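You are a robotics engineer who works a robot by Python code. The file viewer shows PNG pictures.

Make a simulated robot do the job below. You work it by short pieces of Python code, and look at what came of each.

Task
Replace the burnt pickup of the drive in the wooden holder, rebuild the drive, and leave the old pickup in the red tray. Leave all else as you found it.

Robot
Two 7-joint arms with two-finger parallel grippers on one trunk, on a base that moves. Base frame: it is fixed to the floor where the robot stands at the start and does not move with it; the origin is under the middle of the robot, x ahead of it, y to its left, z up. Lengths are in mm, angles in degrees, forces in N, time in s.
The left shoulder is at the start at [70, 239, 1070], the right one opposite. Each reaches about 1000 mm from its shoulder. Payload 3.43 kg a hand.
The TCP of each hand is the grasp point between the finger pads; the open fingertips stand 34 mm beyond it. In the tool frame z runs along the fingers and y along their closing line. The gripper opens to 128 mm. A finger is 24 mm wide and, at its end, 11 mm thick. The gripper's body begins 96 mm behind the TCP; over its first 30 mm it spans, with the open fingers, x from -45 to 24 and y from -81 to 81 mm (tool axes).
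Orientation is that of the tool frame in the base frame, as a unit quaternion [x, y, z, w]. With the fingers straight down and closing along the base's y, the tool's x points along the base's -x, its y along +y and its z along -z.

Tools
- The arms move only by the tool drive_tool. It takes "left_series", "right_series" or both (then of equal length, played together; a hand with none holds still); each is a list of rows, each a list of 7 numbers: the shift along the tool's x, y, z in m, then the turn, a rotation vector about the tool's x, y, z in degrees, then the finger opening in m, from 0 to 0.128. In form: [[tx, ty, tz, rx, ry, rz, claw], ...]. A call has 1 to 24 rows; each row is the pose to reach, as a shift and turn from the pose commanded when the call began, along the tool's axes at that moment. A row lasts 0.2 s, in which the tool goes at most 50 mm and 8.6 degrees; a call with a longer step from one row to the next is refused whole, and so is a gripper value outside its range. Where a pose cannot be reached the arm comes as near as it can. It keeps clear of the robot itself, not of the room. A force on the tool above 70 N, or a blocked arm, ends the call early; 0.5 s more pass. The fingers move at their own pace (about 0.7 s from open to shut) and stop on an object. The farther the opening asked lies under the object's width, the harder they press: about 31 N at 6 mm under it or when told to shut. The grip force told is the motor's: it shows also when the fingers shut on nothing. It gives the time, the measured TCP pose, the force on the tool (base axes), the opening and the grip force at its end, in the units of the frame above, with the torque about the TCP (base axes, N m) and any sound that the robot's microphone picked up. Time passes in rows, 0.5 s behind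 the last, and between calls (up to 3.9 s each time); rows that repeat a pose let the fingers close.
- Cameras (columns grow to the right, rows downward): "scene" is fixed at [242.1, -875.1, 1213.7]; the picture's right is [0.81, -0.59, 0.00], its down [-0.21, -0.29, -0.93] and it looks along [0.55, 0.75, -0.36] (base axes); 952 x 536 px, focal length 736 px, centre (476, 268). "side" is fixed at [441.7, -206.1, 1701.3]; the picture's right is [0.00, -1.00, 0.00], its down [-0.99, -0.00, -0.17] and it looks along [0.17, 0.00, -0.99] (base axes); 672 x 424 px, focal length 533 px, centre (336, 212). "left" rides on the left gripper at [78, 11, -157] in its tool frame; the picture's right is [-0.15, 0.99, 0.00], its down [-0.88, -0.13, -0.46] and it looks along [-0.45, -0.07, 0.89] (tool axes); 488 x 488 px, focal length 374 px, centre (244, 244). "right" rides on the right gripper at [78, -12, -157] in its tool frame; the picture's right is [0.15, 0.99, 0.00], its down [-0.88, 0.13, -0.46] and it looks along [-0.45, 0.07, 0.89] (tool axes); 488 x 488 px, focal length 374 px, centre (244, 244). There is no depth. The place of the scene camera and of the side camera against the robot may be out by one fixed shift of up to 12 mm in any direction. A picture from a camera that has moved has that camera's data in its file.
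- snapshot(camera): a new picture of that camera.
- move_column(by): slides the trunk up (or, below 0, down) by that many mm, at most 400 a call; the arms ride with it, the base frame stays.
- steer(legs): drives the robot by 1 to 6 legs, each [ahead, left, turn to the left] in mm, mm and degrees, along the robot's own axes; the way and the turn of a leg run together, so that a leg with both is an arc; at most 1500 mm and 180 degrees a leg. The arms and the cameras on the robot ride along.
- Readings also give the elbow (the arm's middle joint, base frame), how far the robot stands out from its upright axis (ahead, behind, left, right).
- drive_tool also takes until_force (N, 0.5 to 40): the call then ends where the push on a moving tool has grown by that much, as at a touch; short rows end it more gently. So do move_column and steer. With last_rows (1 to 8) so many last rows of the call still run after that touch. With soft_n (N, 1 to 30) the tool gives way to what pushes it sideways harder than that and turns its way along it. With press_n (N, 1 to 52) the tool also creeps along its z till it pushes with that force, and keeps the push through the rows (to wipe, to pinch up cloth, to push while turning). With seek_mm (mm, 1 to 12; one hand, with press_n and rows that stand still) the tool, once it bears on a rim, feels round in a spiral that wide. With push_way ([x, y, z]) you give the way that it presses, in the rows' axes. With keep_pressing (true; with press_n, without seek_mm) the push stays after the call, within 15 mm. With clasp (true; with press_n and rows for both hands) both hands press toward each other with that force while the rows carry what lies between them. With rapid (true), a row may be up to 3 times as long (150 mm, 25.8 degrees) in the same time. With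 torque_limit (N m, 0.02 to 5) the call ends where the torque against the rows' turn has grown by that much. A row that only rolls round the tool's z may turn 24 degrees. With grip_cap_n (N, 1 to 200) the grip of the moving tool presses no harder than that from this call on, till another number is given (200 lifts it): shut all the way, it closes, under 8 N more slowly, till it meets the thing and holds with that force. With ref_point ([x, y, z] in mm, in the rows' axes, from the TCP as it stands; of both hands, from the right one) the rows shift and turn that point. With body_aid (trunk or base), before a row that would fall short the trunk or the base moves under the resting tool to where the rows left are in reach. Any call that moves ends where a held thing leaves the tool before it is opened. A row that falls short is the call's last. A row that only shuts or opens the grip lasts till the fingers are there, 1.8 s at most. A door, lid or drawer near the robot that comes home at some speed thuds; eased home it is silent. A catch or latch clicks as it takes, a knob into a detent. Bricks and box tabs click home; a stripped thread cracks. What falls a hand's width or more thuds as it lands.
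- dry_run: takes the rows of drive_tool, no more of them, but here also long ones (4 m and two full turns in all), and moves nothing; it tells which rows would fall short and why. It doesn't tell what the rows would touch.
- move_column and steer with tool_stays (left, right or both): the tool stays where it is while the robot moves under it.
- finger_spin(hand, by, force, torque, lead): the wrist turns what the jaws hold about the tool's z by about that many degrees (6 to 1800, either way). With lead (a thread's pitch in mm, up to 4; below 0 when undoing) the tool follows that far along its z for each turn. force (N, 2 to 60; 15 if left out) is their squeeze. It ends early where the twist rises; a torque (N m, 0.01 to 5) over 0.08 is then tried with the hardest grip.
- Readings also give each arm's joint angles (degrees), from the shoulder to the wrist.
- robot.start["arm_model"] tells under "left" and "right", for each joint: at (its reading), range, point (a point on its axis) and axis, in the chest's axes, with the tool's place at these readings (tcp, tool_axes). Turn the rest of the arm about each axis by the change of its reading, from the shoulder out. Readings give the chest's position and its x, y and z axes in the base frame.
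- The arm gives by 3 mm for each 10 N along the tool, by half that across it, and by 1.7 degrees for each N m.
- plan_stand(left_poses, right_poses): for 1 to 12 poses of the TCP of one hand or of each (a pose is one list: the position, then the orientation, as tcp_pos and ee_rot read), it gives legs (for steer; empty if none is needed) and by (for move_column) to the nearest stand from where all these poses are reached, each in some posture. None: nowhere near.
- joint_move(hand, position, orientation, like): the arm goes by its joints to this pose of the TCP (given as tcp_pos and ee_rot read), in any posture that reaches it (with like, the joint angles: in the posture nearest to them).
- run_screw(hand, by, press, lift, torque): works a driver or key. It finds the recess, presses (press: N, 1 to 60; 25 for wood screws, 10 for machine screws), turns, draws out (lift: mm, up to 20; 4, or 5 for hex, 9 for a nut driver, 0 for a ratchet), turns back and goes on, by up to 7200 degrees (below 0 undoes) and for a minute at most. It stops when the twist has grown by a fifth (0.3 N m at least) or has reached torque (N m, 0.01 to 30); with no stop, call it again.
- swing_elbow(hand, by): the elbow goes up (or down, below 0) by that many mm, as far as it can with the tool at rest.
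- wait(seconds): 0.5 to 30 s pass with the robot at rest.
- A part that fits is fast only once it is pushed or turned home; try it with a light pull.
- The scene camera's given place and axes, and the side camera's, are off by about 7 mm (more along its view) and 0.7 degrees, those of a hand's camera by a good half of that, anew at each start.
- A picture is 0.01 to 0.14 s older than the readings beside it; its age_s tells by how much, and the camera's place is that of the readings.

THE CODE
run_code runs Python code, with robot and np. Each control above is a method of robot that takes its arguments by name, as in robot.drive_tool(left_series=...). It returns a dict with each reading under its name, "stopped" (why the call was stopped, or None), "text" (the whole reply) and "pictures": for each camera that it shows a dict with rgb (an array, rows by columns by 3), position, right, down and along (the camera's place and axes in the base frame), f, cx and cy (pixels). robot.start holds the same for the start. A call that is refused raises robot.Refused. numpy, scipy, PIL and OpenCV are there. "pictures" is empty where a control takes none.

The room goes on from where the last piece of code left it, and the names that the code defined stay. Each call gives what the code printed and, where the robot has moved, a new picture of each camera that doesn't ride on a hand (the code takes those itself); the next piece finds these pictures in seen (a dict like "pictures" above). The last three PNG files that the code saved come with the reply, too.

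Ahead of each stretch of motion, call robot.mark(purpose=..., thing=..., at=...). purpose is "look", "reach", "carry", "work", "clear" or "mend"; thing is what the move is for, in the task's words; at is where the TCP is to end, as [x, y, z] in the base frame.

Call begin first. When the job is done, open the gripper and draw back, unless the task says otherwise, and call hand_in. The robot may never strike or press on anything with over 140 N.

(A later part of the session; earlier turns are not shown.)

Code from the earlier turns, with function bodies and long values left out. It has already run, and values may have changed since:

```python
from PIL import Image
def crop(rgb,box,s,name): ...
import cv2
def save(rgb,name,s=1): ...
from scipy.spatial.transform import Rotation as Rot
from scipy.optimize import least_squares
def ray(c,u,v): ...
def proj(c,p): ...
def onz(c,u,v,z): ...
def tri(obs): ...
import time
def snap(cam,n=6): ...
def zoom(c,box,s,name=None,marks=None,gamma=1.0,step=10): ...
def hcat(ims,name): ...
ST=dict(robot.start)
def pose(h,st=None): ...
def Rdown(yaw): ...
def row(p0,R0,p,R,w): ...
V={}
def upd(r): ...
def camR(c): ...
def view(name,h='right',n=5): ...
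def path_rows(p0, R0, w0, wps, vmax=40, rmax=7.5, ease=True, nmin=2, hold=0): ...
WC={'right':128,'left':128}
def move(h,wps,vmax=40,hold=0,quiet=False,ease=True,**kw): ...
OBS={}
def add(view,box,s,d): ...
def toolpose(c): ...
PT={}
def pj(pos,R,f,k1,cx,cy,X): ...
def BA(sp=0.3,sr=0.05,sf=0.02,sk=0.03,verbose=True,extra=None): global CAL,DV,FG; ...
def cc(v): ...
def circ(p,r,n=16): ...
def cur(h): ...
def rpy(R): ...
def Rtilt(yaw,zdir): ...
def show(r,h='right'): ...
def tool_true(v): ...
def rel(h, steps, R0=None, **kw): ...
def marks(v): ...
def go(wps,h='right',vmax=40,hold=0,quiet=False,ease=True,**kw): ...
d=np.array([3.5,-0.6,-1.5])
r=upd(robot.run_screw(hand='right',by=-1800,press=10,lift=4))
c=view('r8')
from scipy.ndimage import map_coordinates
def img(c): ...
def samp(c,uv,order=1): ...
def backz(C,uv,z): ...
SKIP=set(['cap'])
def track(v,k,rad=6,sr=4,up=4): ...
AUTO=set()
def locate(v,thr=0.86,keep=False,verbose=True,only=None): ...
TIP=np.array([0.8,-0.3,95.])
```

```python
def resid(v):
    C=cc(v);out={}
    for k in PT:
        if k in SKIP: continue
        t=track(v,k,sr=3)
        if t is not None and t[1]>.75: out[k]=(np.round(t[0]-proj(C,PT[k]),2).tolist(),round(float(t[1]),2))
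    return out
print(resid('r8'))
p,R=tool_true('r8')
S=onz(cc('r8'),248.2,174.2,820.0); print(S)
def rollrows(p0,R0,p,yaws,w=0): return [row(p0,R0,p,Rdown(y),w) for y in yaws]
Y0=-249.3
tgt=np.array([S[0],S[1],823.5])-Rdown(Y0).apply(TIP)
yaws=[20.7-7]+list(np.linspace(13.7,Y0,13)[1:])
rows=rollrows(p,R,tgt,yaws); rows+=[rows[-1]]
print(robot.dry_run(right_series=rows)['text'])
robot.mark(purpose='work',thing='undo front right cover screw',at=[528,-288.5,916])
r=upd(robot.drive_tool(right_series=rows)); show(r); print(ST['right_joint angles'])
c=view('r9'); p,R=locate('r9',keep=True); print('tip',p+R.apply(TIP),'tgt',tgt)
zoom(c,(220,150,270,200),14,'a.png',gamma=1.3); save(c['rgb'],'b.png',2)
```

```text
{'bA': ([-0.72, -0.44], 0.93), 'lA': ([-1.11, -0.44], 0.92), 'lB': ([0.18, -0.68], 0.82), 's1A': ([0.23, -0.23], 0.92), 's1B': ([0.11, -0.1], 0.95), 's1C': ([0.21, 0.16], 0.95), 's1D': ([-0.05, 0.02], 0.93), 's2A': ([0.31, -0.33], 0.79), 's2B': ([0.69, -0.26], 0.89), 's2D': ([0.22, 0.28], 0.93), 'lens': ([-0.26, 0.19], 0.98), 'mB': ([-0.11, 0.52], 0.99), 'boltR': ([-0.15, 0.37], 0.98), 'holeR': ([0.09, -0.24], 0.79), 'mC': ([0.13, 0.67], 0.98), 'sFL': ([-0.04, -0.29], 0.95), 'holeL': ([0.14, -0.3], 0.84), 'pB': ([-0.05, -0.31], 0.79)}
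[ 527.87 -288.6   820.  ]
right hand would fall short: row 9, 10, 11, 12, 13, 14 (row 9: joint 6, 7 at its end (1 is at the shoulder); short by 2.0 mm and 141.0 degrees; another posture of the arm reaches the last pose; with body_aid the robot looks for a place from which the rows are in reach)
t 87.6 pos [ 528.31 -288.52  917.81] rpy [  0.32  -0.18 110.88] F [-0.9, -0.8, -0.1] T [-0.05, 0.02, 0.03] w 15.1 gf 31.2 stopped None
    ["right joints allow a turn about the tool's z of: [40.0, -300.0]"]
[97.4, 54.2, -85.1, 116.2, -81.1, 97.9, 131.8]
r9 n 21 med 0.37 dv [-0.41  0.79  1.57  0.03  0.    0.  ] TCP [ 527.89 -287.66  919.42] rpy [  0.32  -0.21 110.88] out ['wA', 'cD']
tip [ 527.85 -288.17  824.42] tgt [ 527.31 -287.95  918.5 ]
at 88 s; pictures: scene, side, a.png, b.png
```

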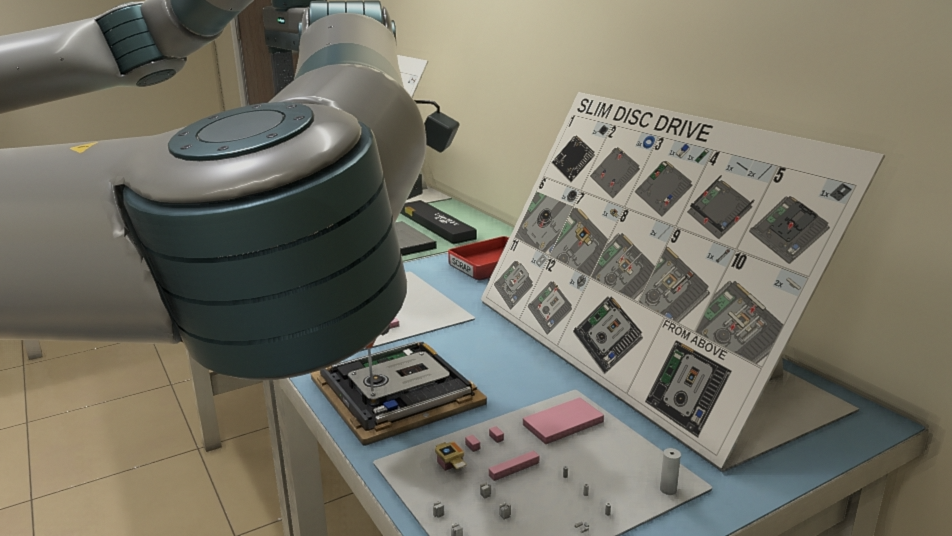

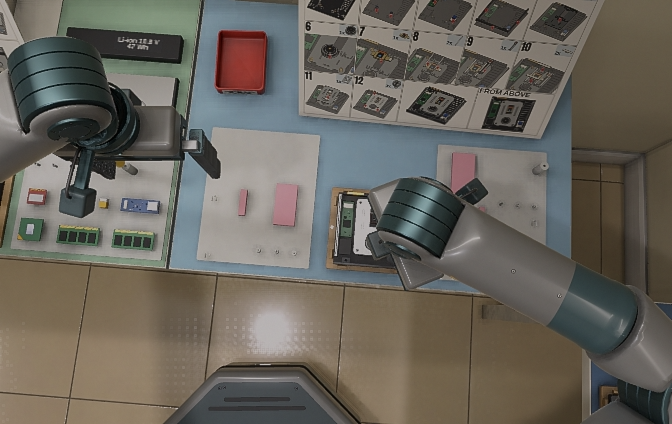

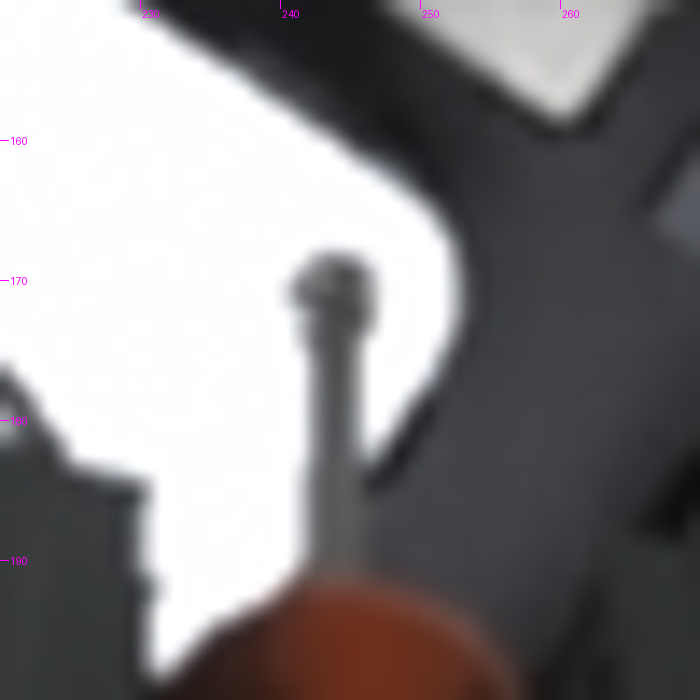

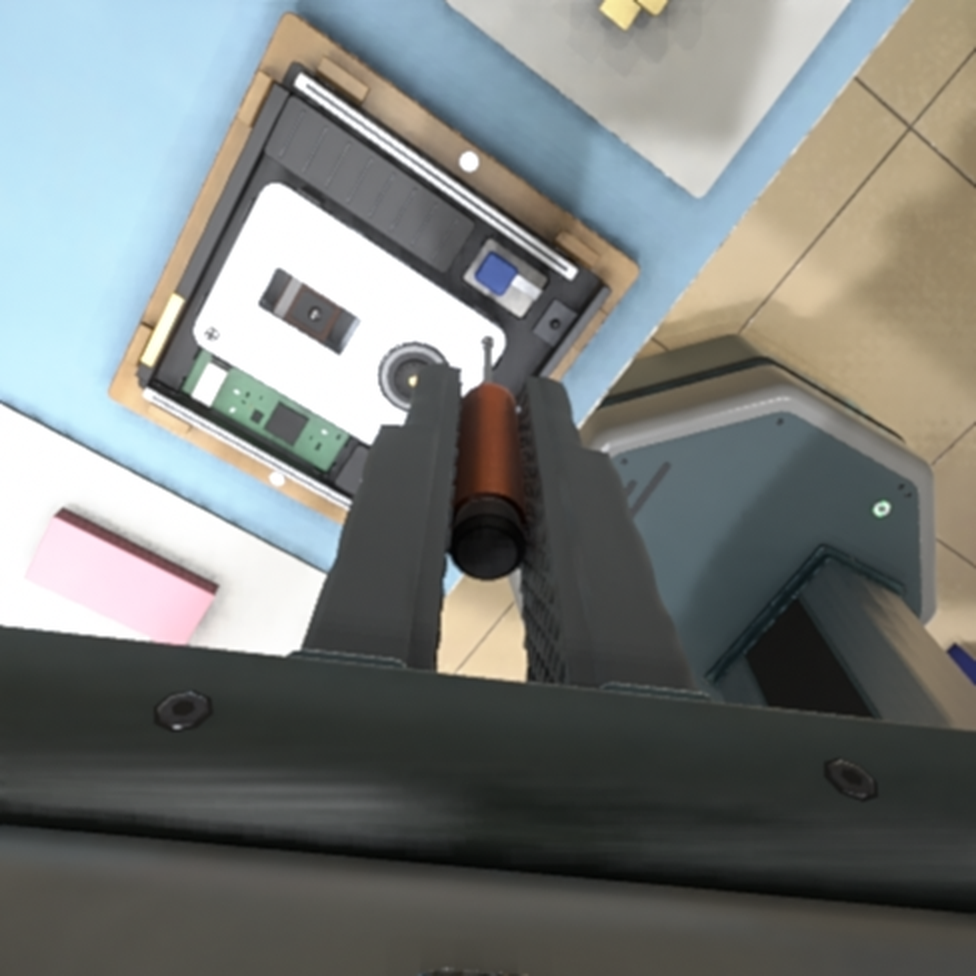

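```python
def keepall(v,thr=.88):
    for k in list(PT):
        if k in SKIP or k not in OBS: continue
        if v in OBS[k] and (k,v) not in AUTO: continue
        t=track(v,k,sr=3)
        if t is not None and t[1]>thr: OBS[k][v]=tuple(t[0]);AUTO.add((k,v))
for v in('r8','r9'): keepall(v)
add('r8',(220,150),14,dict(sFR=(395,338)))
t=time.time();s=BA(sp=0.8,sr=0.07,sf=0.005,sk=0.002);print(time.time()-t)
for k in ['sFR','sFL','sBL','spin','wA','wB','wC','wD','p1','p2','p3','hole','mA','mB','mC','mD','lens','boltR','boltL']: print(k,PT[k],end='; ')
print()
for v in('r6','r7','r8','r9'):
    p,R=tool_true(v); print(v,p+R.apply(TIP),proj(cc(v),p+R.apply(TIP)),proj(cc(v),PT['sFR']))
V['sc9']=snap('scene',3)
p,R=tool_true('r9')
hcat([zoom(V['r9'],(230,160,260,190),24,gamma=1.,marks=[proj(cc('r9'),PT['sFR']),proj(cc('r9'),p+R.apply(TIP))]),zoom(V['sc9'],(358,375,388,405),24,marks=[proj(cc('scene'),PT['sFR']),proj(cc('scene'),p+R.apply(TIP))])],'a.png')
```

```text
cost 95.44487631392414 {'r0': 0.21, 'r1': 0.16, 'r2': 0.16, 'r3': 0.08, 'r4': 0.12, 'r5': 0.17, 'r6': 0.14, 'r7': 0.13, 'r8': 0.25, 'r9': 0.3, 'scene': 0.24, 'side': 0.22, 'fing': 0.22, 'prior': 0.19}
right [ 0.58  4.31  6.73  0.48 -0.15  0.32] [0.0005, 0.0012] +- [0.3  0.41 0.94 0.11 0.08 0.07] [0.0032, 0.0016]
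left [-0.  0.  0.  0.  0. -0.] [-0.0, -0.0] +- [3.  3.  5.  0.4 0.4 0.4] [0.005, 0.002]
scene [-5.87 -1.35  6.97 -0.85 -0.4   0.48] [0.0006, -0.0001] +- [1.6  1.73 3.04 0.14 0.12 0.13] [0.0042, 0.002]
side [ 3.4  -0.55  6.63  0.23 -0.3   0.37] [0.004, -0.0005] +- [4.23 3.74 4.45 0.24 0.27 0.1 ] [0.005, 0.002]
finger [11.64  1.   33.99]
r0 [-0.14  0.16 -1.12 -0.    0.02  0.03]
r1 [ 0.03  0.13 -0.1   0.01  0.01 -0.02]
r2 [-0.35 -0.59 -0.12 -0.01  0.05  0.01]
r3 [ 0.28  0.27  0.11 -0.01 -0.02  0.  ]
r4 [ 0.01 -0.12  0.35  0.01 -0.02 -0.02]
r5 [ 0.19 -0.82 -0.34 -0.04 -0.01  0.02]
r6 [ 0.81  0.71  0.58 -0.   -0.03  0.01]
r7 [-1.13  0.3  -0.6   0.01  0.04 -0.03]
r8 [ 0.24 -0.69  0.2  -0.01  0.02 -0.02]
r9 [-0.05  0.53  1.06  0.03 -0.01  0.01]
14.02435564994812
sFR [ 528.31 -288.55  819.14]; sFL [ 532.54 -238.73  819.08]; sBL [ 612.24 -245.4   819.09]; spin [ 544.48 -264.71  821.75]; wA [ 569.86 -274.51  818.19]; wB [ 571.1  -259.25  818.01]; wC [ 602.52 -261.94  817.95]; wD [ 601.21 -277.26  818.49]; p1 [ 605.5  -538.7   811.96]; p2 [ 607.91 -510.72  811.97]; p3 [ 610.31 -482.87  811.53]; hole [ 667.71 -548.07  839.15]; mA [ 470.59 -549.    801.87]; mB [ 486.14 -362.37  801.15]; mC [ 716.85 -381.93  801.68]; mD [ 701.33 -568.49  801.02]; lens [ 537.49 -406.51  816.46]; boltR [ 560.68 -335.14  807.09]; boltL [ 572.1  -198.2   807.94]; 
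r6 [ 525.09 -287.56  826.38] [243.56 173.42] [248.41 170.54]
r7 [ 528.83 -287.01  823.66] [243.56 173.42] [243.47 173.89]
r8 [ 527.9  -292.39  824.65] [243.56 173.42] [248.24 174.32]
r9 [ 528.26 -288.44  823.89] [243.56 173.42] [243.56 171.3 ]
at 88 s; pictures: a.png
```

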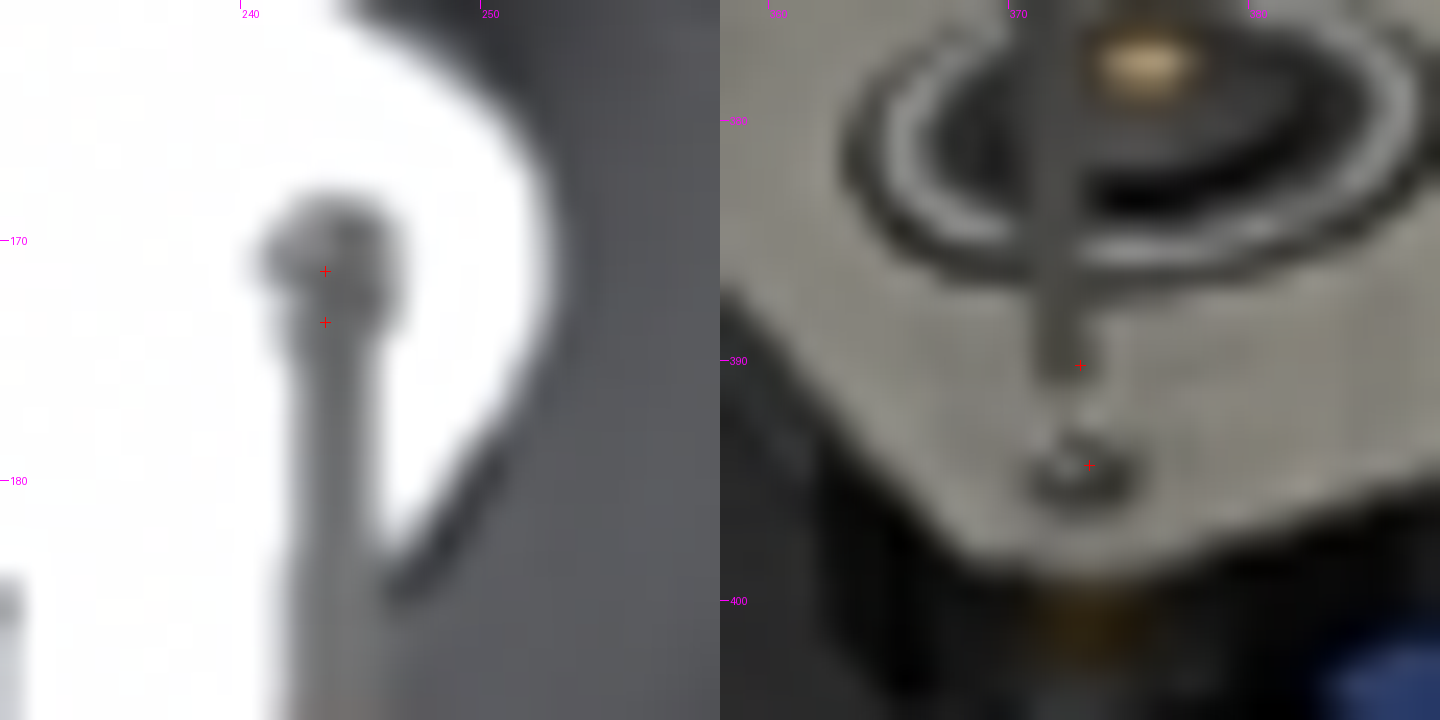

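```python
TIP=np.array([0.25,-0.3,95.])
rows=[[0.0005,0,0.0015,0,0,0,0],[0.0005,0,0.003,0,0,0,0]]+[[0.0005,0,0.003,0,0,0,0]]*3
r=upd(robot.drive_tool(right_series=rows,press_n=6)); show(r)
c=view('r10'); p,R=locate('r10'); print('tip',p+R.apply(TIP),PT['sFR'])
V['sc9']=snap('scene',3)
hcat([zoom(c,(230,160,260,190),24,gamma=1.,marks=[proj(cc('r10'),PT['sFR']),proj(cc('r10'),p+R.apply(TIP))]),zoom(V['sc9'],(358,375,388,405),24,marks=[proj(cc('scene'),PT['sFR']),proj(cc('scene'),p+R.apply(TIP))])],'a.png')
```

```text
t 88.7 pos [ 528.35 -290.03  915.18] rpy [  0.39  -0.37 111.05] F [-0.5, -0.9, 6.4] T [0.03, 0.06, 0.0] w 15.1 gf 31.1 stopped None
    ["right joints allow a turn about the tool's z of: [40.0, -300.0]"]
r10 n 21 med 0.3 dv [ 0.28  1.78  0.78  0.01 -0.02 -0.03] TCP [ 528.71 -288.21  915.96] rpy [  0.37  -0.37 111.02] out ['wA']
tip [ 528.29 -287.99  820.96] [ 528.31 -288.55  819.14]
at 89 s; pictures: scene, side, a.png
```

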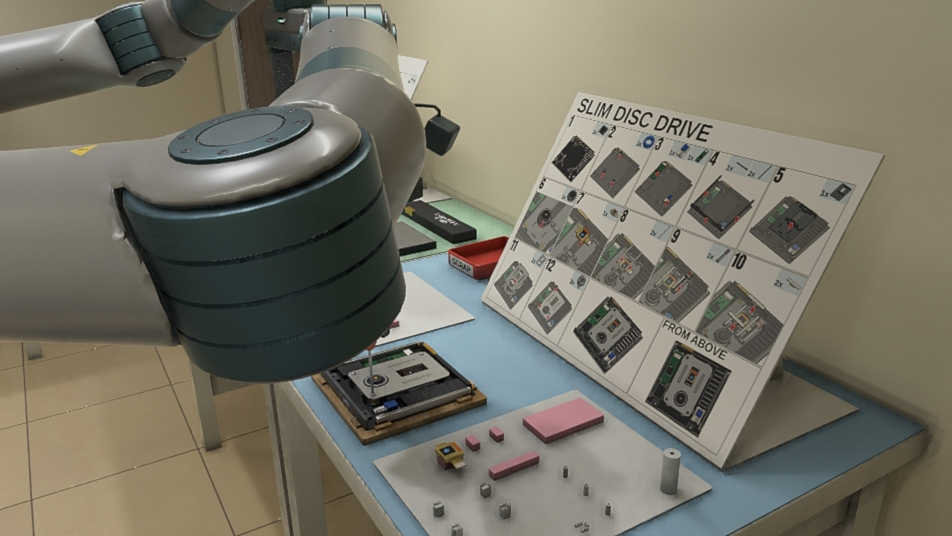

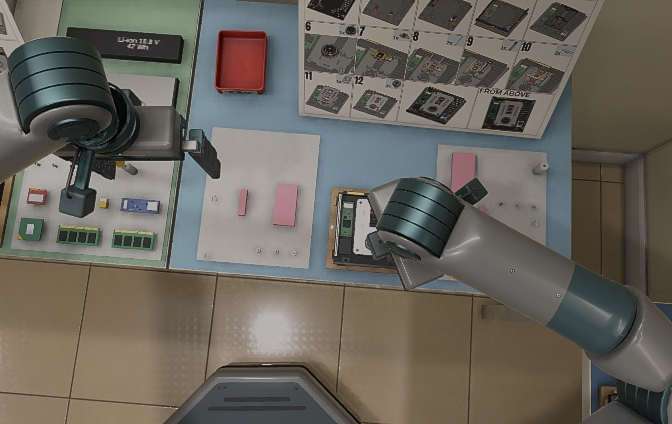

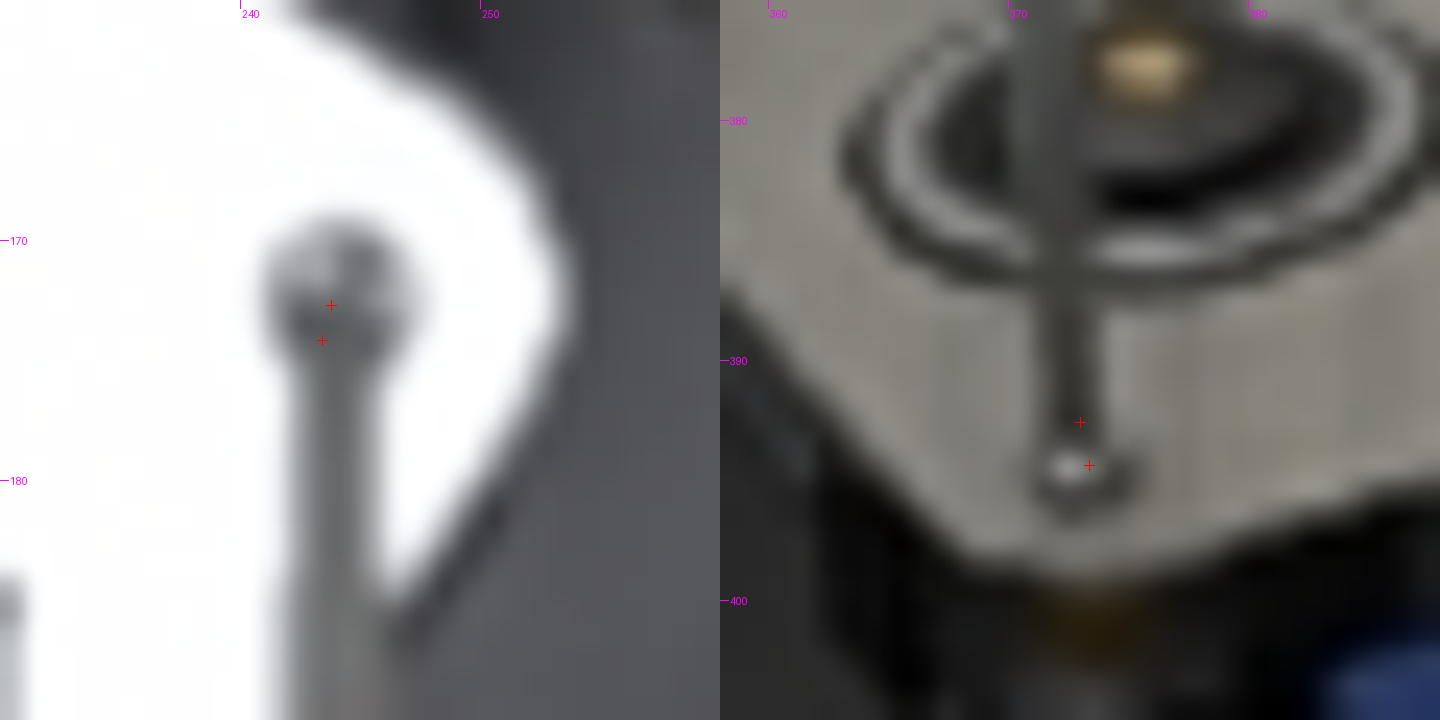

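```python
def stroke(deg,press=6,dxy=(0,0),R=None,step=22.5,pre=0,**kw):
    R=R or cur('right')[1]
    sh=R.inv().apply([dxy[0],dxy[1],0])/1000
    n=int(np.ceil(abs(deg)/step))
    rows=[]
    if np.any(dxy) or pre: rows+=[[*sh,0,0,0,0]]*max(pre,1)
    rows+=[[*sh,0,0,deg*(i+1)/n,0] for i in range(n)]
    r=upd(robot.drive_tool(right_series=rows,press_n=press,**kw)); return r
def tipview(name,S,save_=None):
    c=view(name,n=3); p,R=locate(name); t=p+R.apply(TIP); print('  tip',t,'off',t-S)
    if save_:
        s=snap('scene',2); u=proj(cc('scene'),S)
        hcat([zoom(c,(230,160,260,190),20,marks=[proj(cc(name),S),proj(cc(name),t)]),zoom(s,(u[0]-15,u[1]-18,u[0]+15,u[1]+12),20,marks=[u,proj(cc('scene'),t)])],save_)
    return p,R
r=stroke(-135,dxy=(0,-0.5)); show(r)
p,R=tipview('r11',PT['sFR'],'a.png')
```

```text
t 91.1 pos [ 527.78 -287.72  916.55] rpy [  -0.37   -0.53 -114.1 ] F [-1.0, -1.7, 6.3] T [-0.18, 0.07, 0.02] w 15.1 gf 31.0 stopped None
    ["right joints allow a turn about the tool's z of: [170.0, -170.0]"]
r11 n 32 med 0.21 dv [ 1.05 -0.76 -0.88 -0.05 -0.02 -0.06] TCP [ 528.79 -288.58  915.72] rpy [  -0.33   -0.56 -114.17] out ['wA']
  tip [ 527.74 -288.86  820.73] off [-0.57 -0.31  1.59]
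at 91 s; pictures: scene, side, a.png
```

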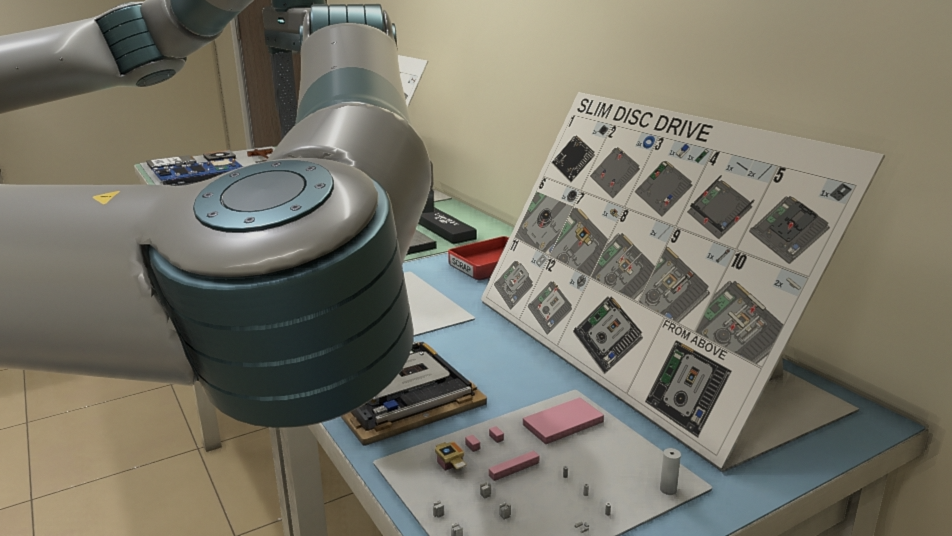

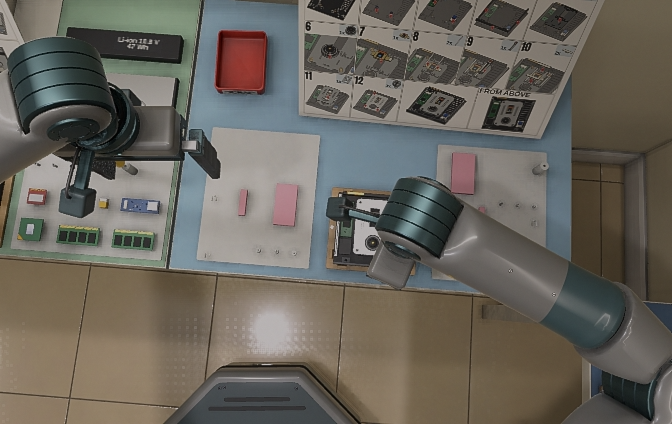

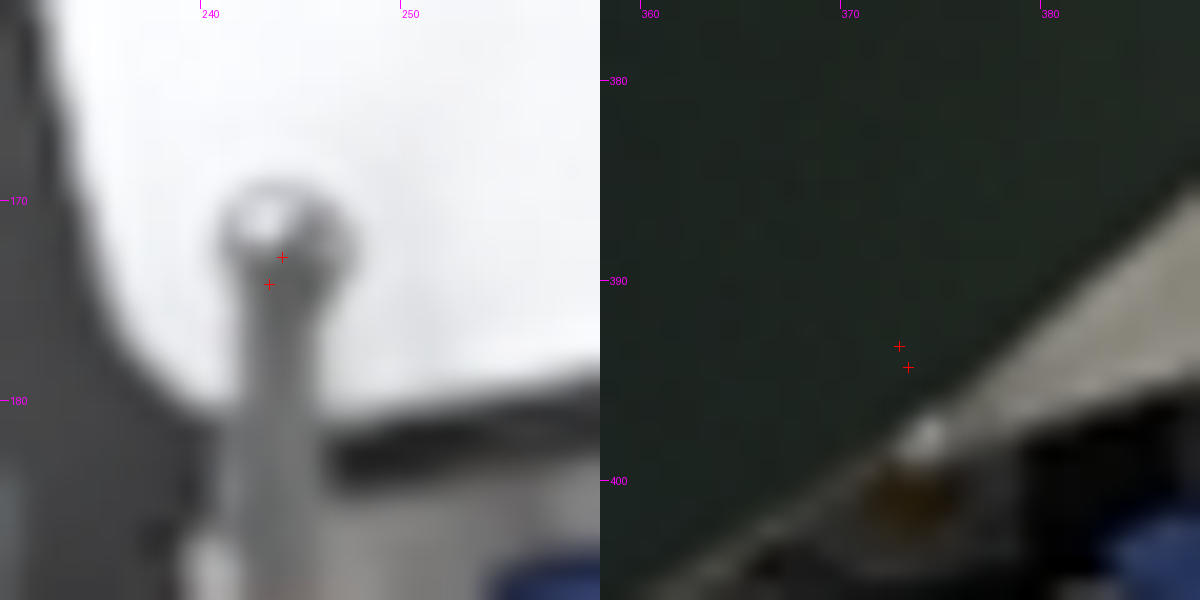

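```python
TIP=np.array([0.6,0.0,96.3])
r=stroke(-135); show(r)
p,R=tipview('r12',PT['sFR'],'a.png')
def unwind(deg,lift=4.5,down=1.0,dxy=(0,0),R=None,tilt=(0,0)):
    R=R or cur('right')[1]
    sh=R.inv().apply([dxy[0],dxy[1],0])/1000
    n=int(np.ceil(abs(deg)/22.6))
    Rt=Rot.from_rotvec(R.inv().apply([tilt[0],tilt[1],0]),degrees=True)
    rv=lambda a:list((Rt*Rot.from_euler('z',a,degrees=True)).as_rotvec(degrees=True))
    rows=[[0,0,-lift/1000,0,0,0,0]]
    if np.any(dxy) or np.any(tilt): rows+=[[sh[0],sh[1],-lift/1000,*rv(0),0]]
    rows+=[[sh[0],sh[1],-lift/1000,*rv(deg*(i+1)/n),0] for i in range(n)]
    if down: rows+=[[sh[0],sh[1],-(lift-down)/1000,*rv(deg),0]]
    return upd(robot.drive_tool(right_series=rows))
r=unwind(270); show(r)
p,R=tipview('r13',PT['sFR'],'b.png')
```

```text
t 93.2 pos [ 527.8  -289.03  916.1 ] rpy [ 0.1  -0.35 20.94] F [1.0, -0.3, 7.9] T [-0.02, -0.14, 0.01] w 15.1 gf 31.5 stopped None
    ["right joints allow a turn about the tool's z of: [310.0, -30.0]"]
r12 n 12 med 0.31 dv [ 0.46  0.48  0.21  0.01  0.   -0.04] TCP [ 528.28 -288.58  916.32] rpy [ 0.11 -0.35 20.89] out ['s2B']
  tip [ 528.21 -288.41  820.02] off [-0.1   0.14  0.87]
t 96.6 pos [ 527.59 -288.3   916.  ] rpy [  0.29  -0.18 110.89] F [-0.8, 0.2, -0.1] T [0.0, 0.03, -0.03] w 15.1 gf 30.9 stopped None
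    ["right joints allow a turn about the tool's z of: [40.0, -300.0]"]
r13 n 20 med 0.28 dv [ 0.73 -0.09  0.25  0.   -0.04  0.13] TCP [ 528.28 -288.48  916.22] rpy [  0.25  -0.16 111.01] out ['wA']
  tip [ 528.01 -288.93  819.92] off [-0.29 -0.38  0.77]
at 97 s; pictures: scene, side, a.png, b.png
```

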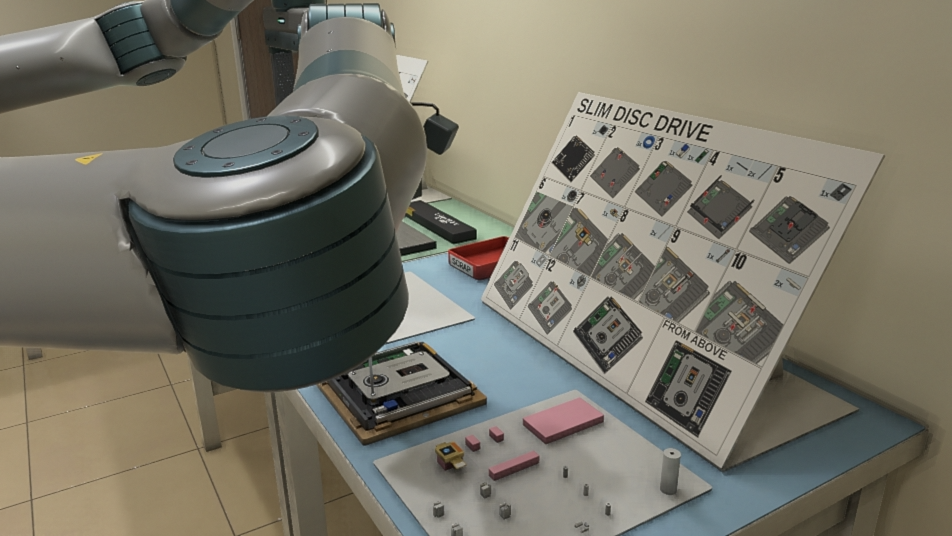

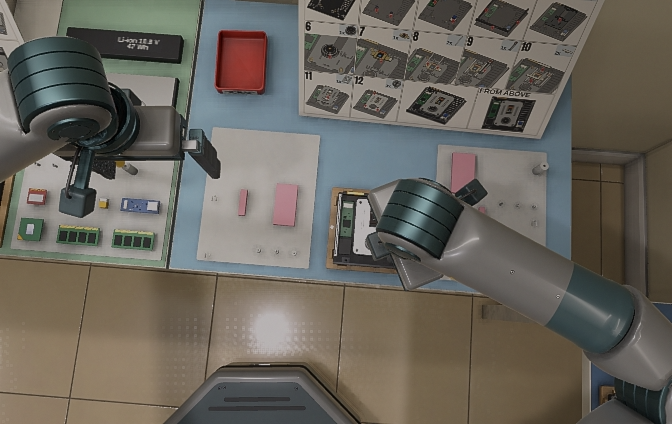

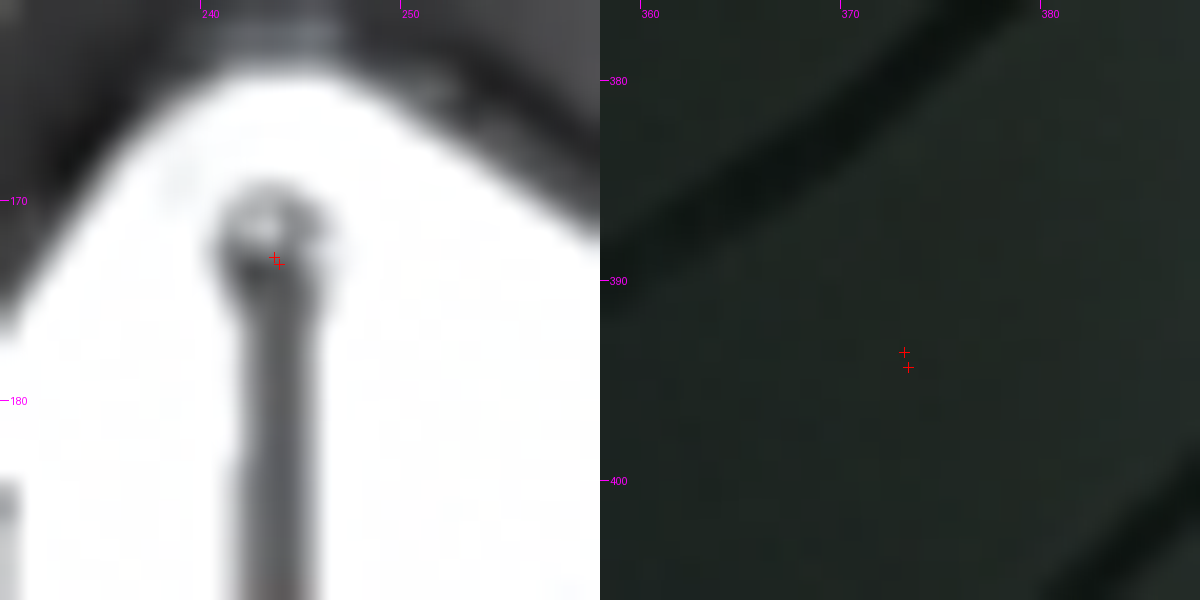

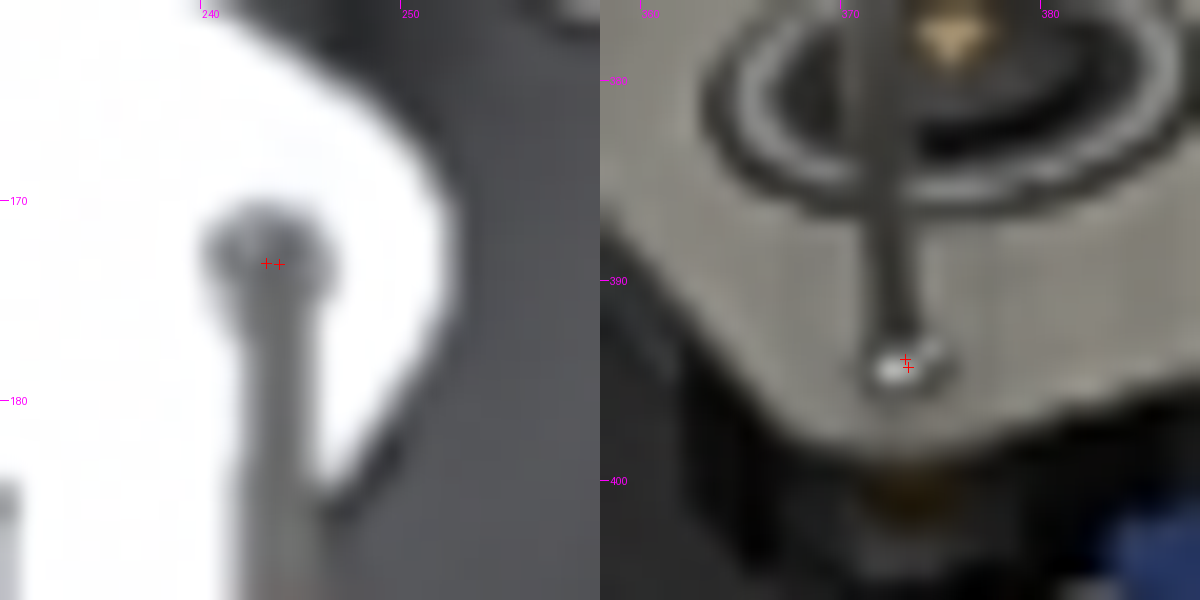

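```python
def tv(S,name='tmp'):
    c=view(name,n=2); p,R=locate(name,verbose=False); return p,R,p+R.apply(TIP)-S
def cycle(S,deg=-270,press=6,last=False,log=''):
    p,R,o=tv(S)
    d=-o[:2] if np.linalg.norm(o[:2])>0.3 else (0,0)
    r=stroke(deg,press=press,dxy=d,R=R,pre=2)
    p2,R2,o2=tv(S)
    print(log,'start off',o,'end off',o2,'F',r['right_ft_force'],'T',r['right_torque'],r['stopped'],[l for l in r['text'].split('\n') if not l.startswith(('clock','left','right','trunk','robot x','stands','chest'))],'t',r['clock'])
    if np.linalg.norm(o2[:2])>1.2 or r['stopped']: return False
    if not last: r=unwind(-deg,lift=7,down=2.5,R=R2)
    return True
for i in range(3):
    if not cycle(PT['sFR'],log=i): break
p,R=tipview('r14',PT['sFR'],'a.png')
```

```text
0 start off [-0.3  -0.38  0.75] end off [-0.41  0.72  1.  ] F [-1.3, 0.8, 6.5] T [0.11, 0.09, -0.03] None [] t 100.8
1 start off [-0.38 -0.5   1.66] end off [0.08 0.43 1.3 ] F [0.0, 0.4, 4.9] T [0.0, 0.04, -0.01] None [] t 108.2
2 start off [0.21 1.09 1.98] end off [0.04 0.35 1.48] F [-0.2, -1.0, 5.6] T [-0.03, 0.0, 0.0] None [] t 115.5
r14 n 20 med 0.28 dv [-0.32 -0.96 -0.5  -0.01 -0.    0.03] TCP [ 528.33 -288.62  917.72] rpy [  0.21  -0.35 110.86] out ['wA']
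  tip [ 528.   -288.76  821.42] off [-0.31 -0.21  2.28]
at 119 s; pictures: scene, side, a.png
```

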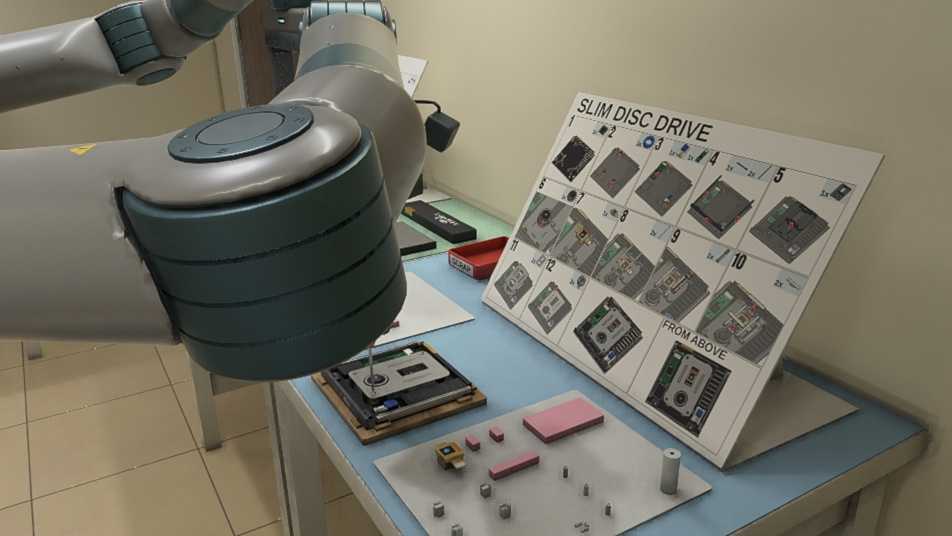

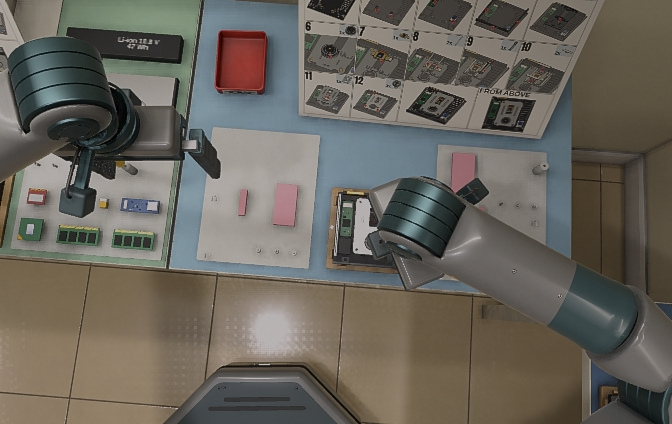

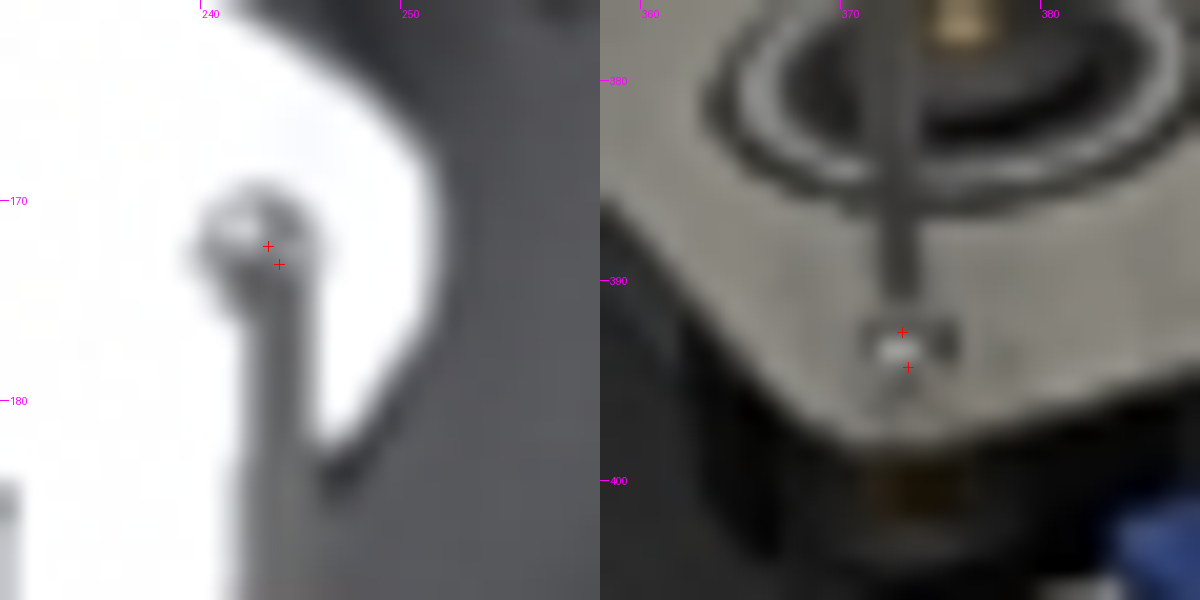

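```python
DRV=['sFR','sFL','sBL','spin','holeR','holeL','wB','wC','wD','olens','d1','d2','d3','cA','cB','cC','cD','kA','kB','kC','kD','pB']
def tv(S,name='tmp',only=None):
    c=view(name,n=2); p,R=locate(name,verbose=False,only=only); return p,R,p+R.apply(TIP)-S
STRIP=[]
def cycle(S,deg=-270,press=6,last=False,log='',**kw):
    p,R,o=tv(S,only=DRV)
    s=snap('scene',1); u=proj(cc('scene'),S)
    STRIP.append((zoom(V['tmp'],(234,163,254,183),12),zoom(s,(u[0]-10,u[1]-12,u[0]+10,u[1]+8),12)))
    d=-o[:2] if np.linalg.norm(o[:2])>0.3 else (0,0)
    r=stroke(deg,press=press,dxy=d,R=R,pre=2,**kw)
    p2,R2,o2=tv(S)
    print(log,'start off',o,'end off',o2,'F',r['right_ft_force'],'T',r['right_torque'],r['stopped'],[l for l in r['text'].split('\n') if not l.startswith(('clock','left','right','trunk','robot x','stands','chest'))],'t',r['clock'])
    if np.linalg.norm(o2[:2])>1.3 or r['stopped']: return False
    if not last: r=unwind(-deg,lift=7,down=2.5,R=R2)
    return True
def strip(name):
    o=Image.new('RGB',(240*len(STRIP),480))
    for i,(a,b) in enumerate(STRIP): o.paste(a,(240*i,0));o.paste(b,(240*i,240))
    o.save(name); STRIP.clear()
for i in range(3):
    if not cycle(PT['sFR'],log=i+3): break
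strip('b.png')
p,R=tipview('r14',PT['sFR'],'a.png')
```

```text
3 start off [-0.41 -0.54  3.03] end off [-0.45  0.4   1.68] F [-0.8, -2.4, 6.4] T [-0.18, -0.02, -0.02] None [] t 123.0
4 start off [-0.61 -0.92  4.35] end off [0.3  1.04 1.65] F [0.1, -0.4, 5.9] T [-0.09, -0.03, 0.01] None [] t 130.3
5 start off [0.16 0.7  4.15] end off [0.41 0.67 1.81] F [-1.6, -0.4, 5.4] T [0.0, 0.09, 0.01] None [] t 137.8
r14 n 21 med 0.34 dv [-1.28  0.68 -1.23  0.02  0.01  0.04] TCP [ 528.52 -288.57  918.33] rpy [  0.15  -0.46 111.04] out ['boltR', 'wA']
  tip [ 528.23 -288.5   822.03] off [-0.07  0.05  2.89]
at 141 s; pictures: scene, side, b.png, a.png
```

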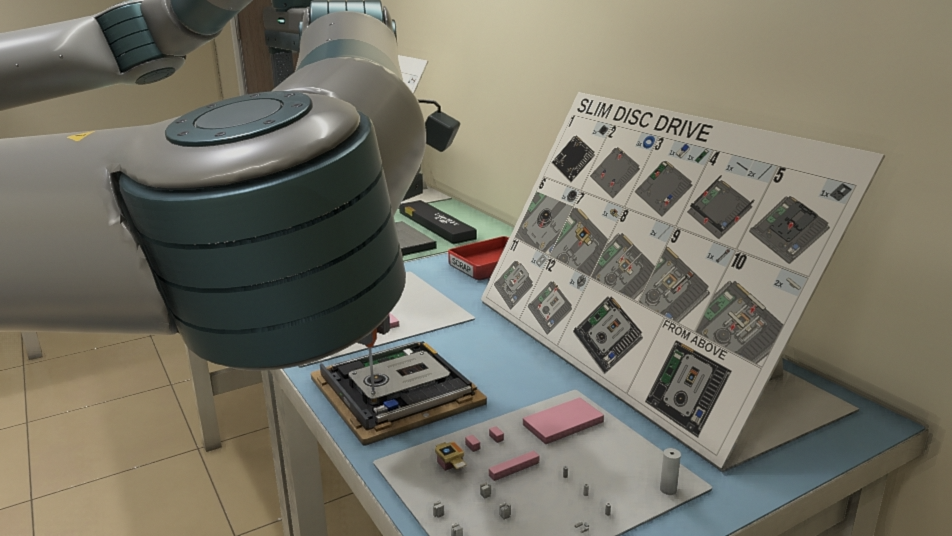

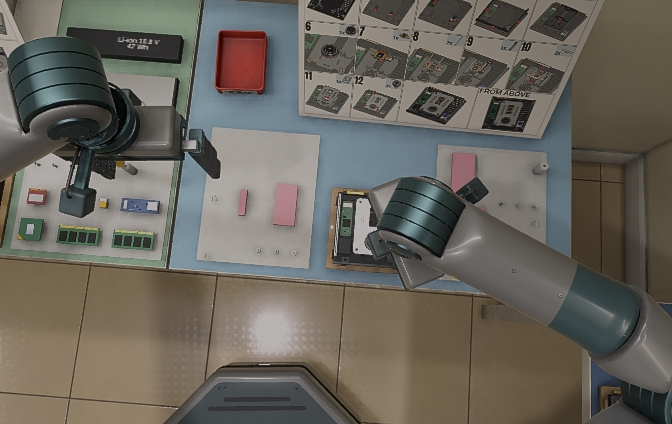

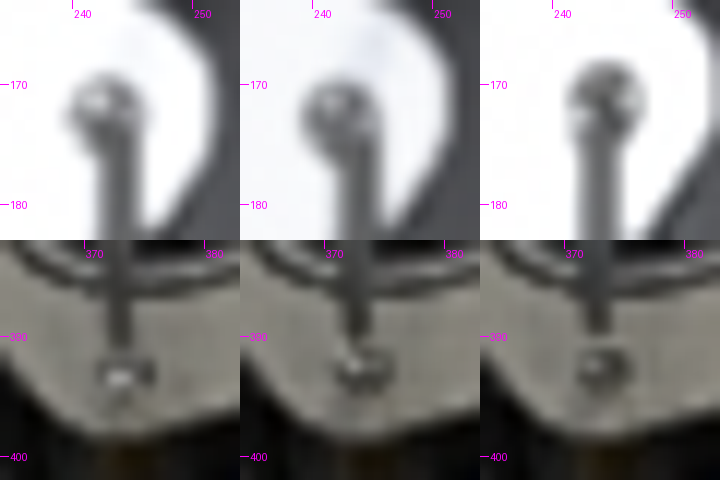

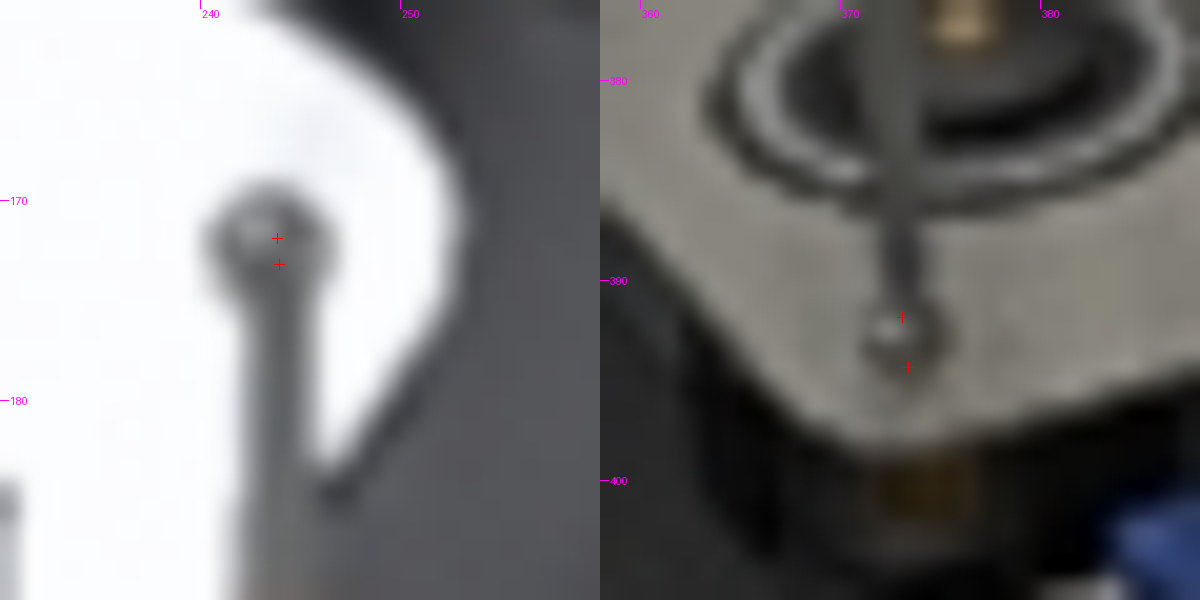

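```python
SKIP.add('sFR'); DRV.remove('sFR')
p,R=locate('r14',only=DRV)
S=PT['sFL']; R1=Rdown(85.5)
tg=S+[0,0,3.5]-R1.apply(TIP)
robot.mark(purpose='reach',thing='front left cover screw',at=tg.tolist())
def moveT(p,R,wps,h='right',vmax=40,hold=0,quiet=False,ease=True,**kw):
    rows=path_rows(p,R,WC[h],wps,vmax=vmax,hold=hold,ease=ease)
    assert len(rows)<=24,len(rows)
    r=upd(robot.drive_tool(**{h+'_series':rows},**kw)); WC[h]=wps[-1][2]
    if not quiet: show(r,h)
    return r
r=moveT(p,R,[(p+[0,0,8],R,0,8),(tg+[0,0,6],R1,0,20),(tg,R1,0,4)],hold=1)
p,R=tipview('r15',S,'a.png'); print(tv(S,only=DRV))
zoom(V['r15'],(150,100,330,220),7,'b.png')
```

```text
r14 n 17 med 0.29 dv [-1.33  0.47 -0.59  0.    0.02  0.02] TCP [ 528.47 -288.81  918.95] rpy [  0.16  -0.44 111.02] out []
t 143.2 pos [ 535.21 -237.9   918.8 ] rpy [-0.04  0.21 85.33] F [-0.2, 1.1, -1.2] T [0.03, 0.0, 0.0] w 15.1 gf 31.0 stopped None
    ["right joints allow a turn about the tool's z of: [10.0, -330.0]"]
r15 n 19 med 0.23 dv [-1.86  0.17 -0.39  0.01  0.03  0.04] TCP [ 533.22 -237.71  918.43] rpy [-0.01  0.21 85.37] out ['cA', 'cD']
  tip [ 533.15 -238.66  822.13] off [0.61 0.07 3.05]
(array([ 533.26, -237.68,  918.39]), Rotation.from_matrix(array([[-0.08, -1.  , -0.  ],
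                            [-1.  ,  0.08, -0.  ],
                            [ 0.  , -0.  , -1.  ]])), array([0.65, 0.1 , 3.02]))
at 143 s; pictures: scene, side, a.png, b.png
```

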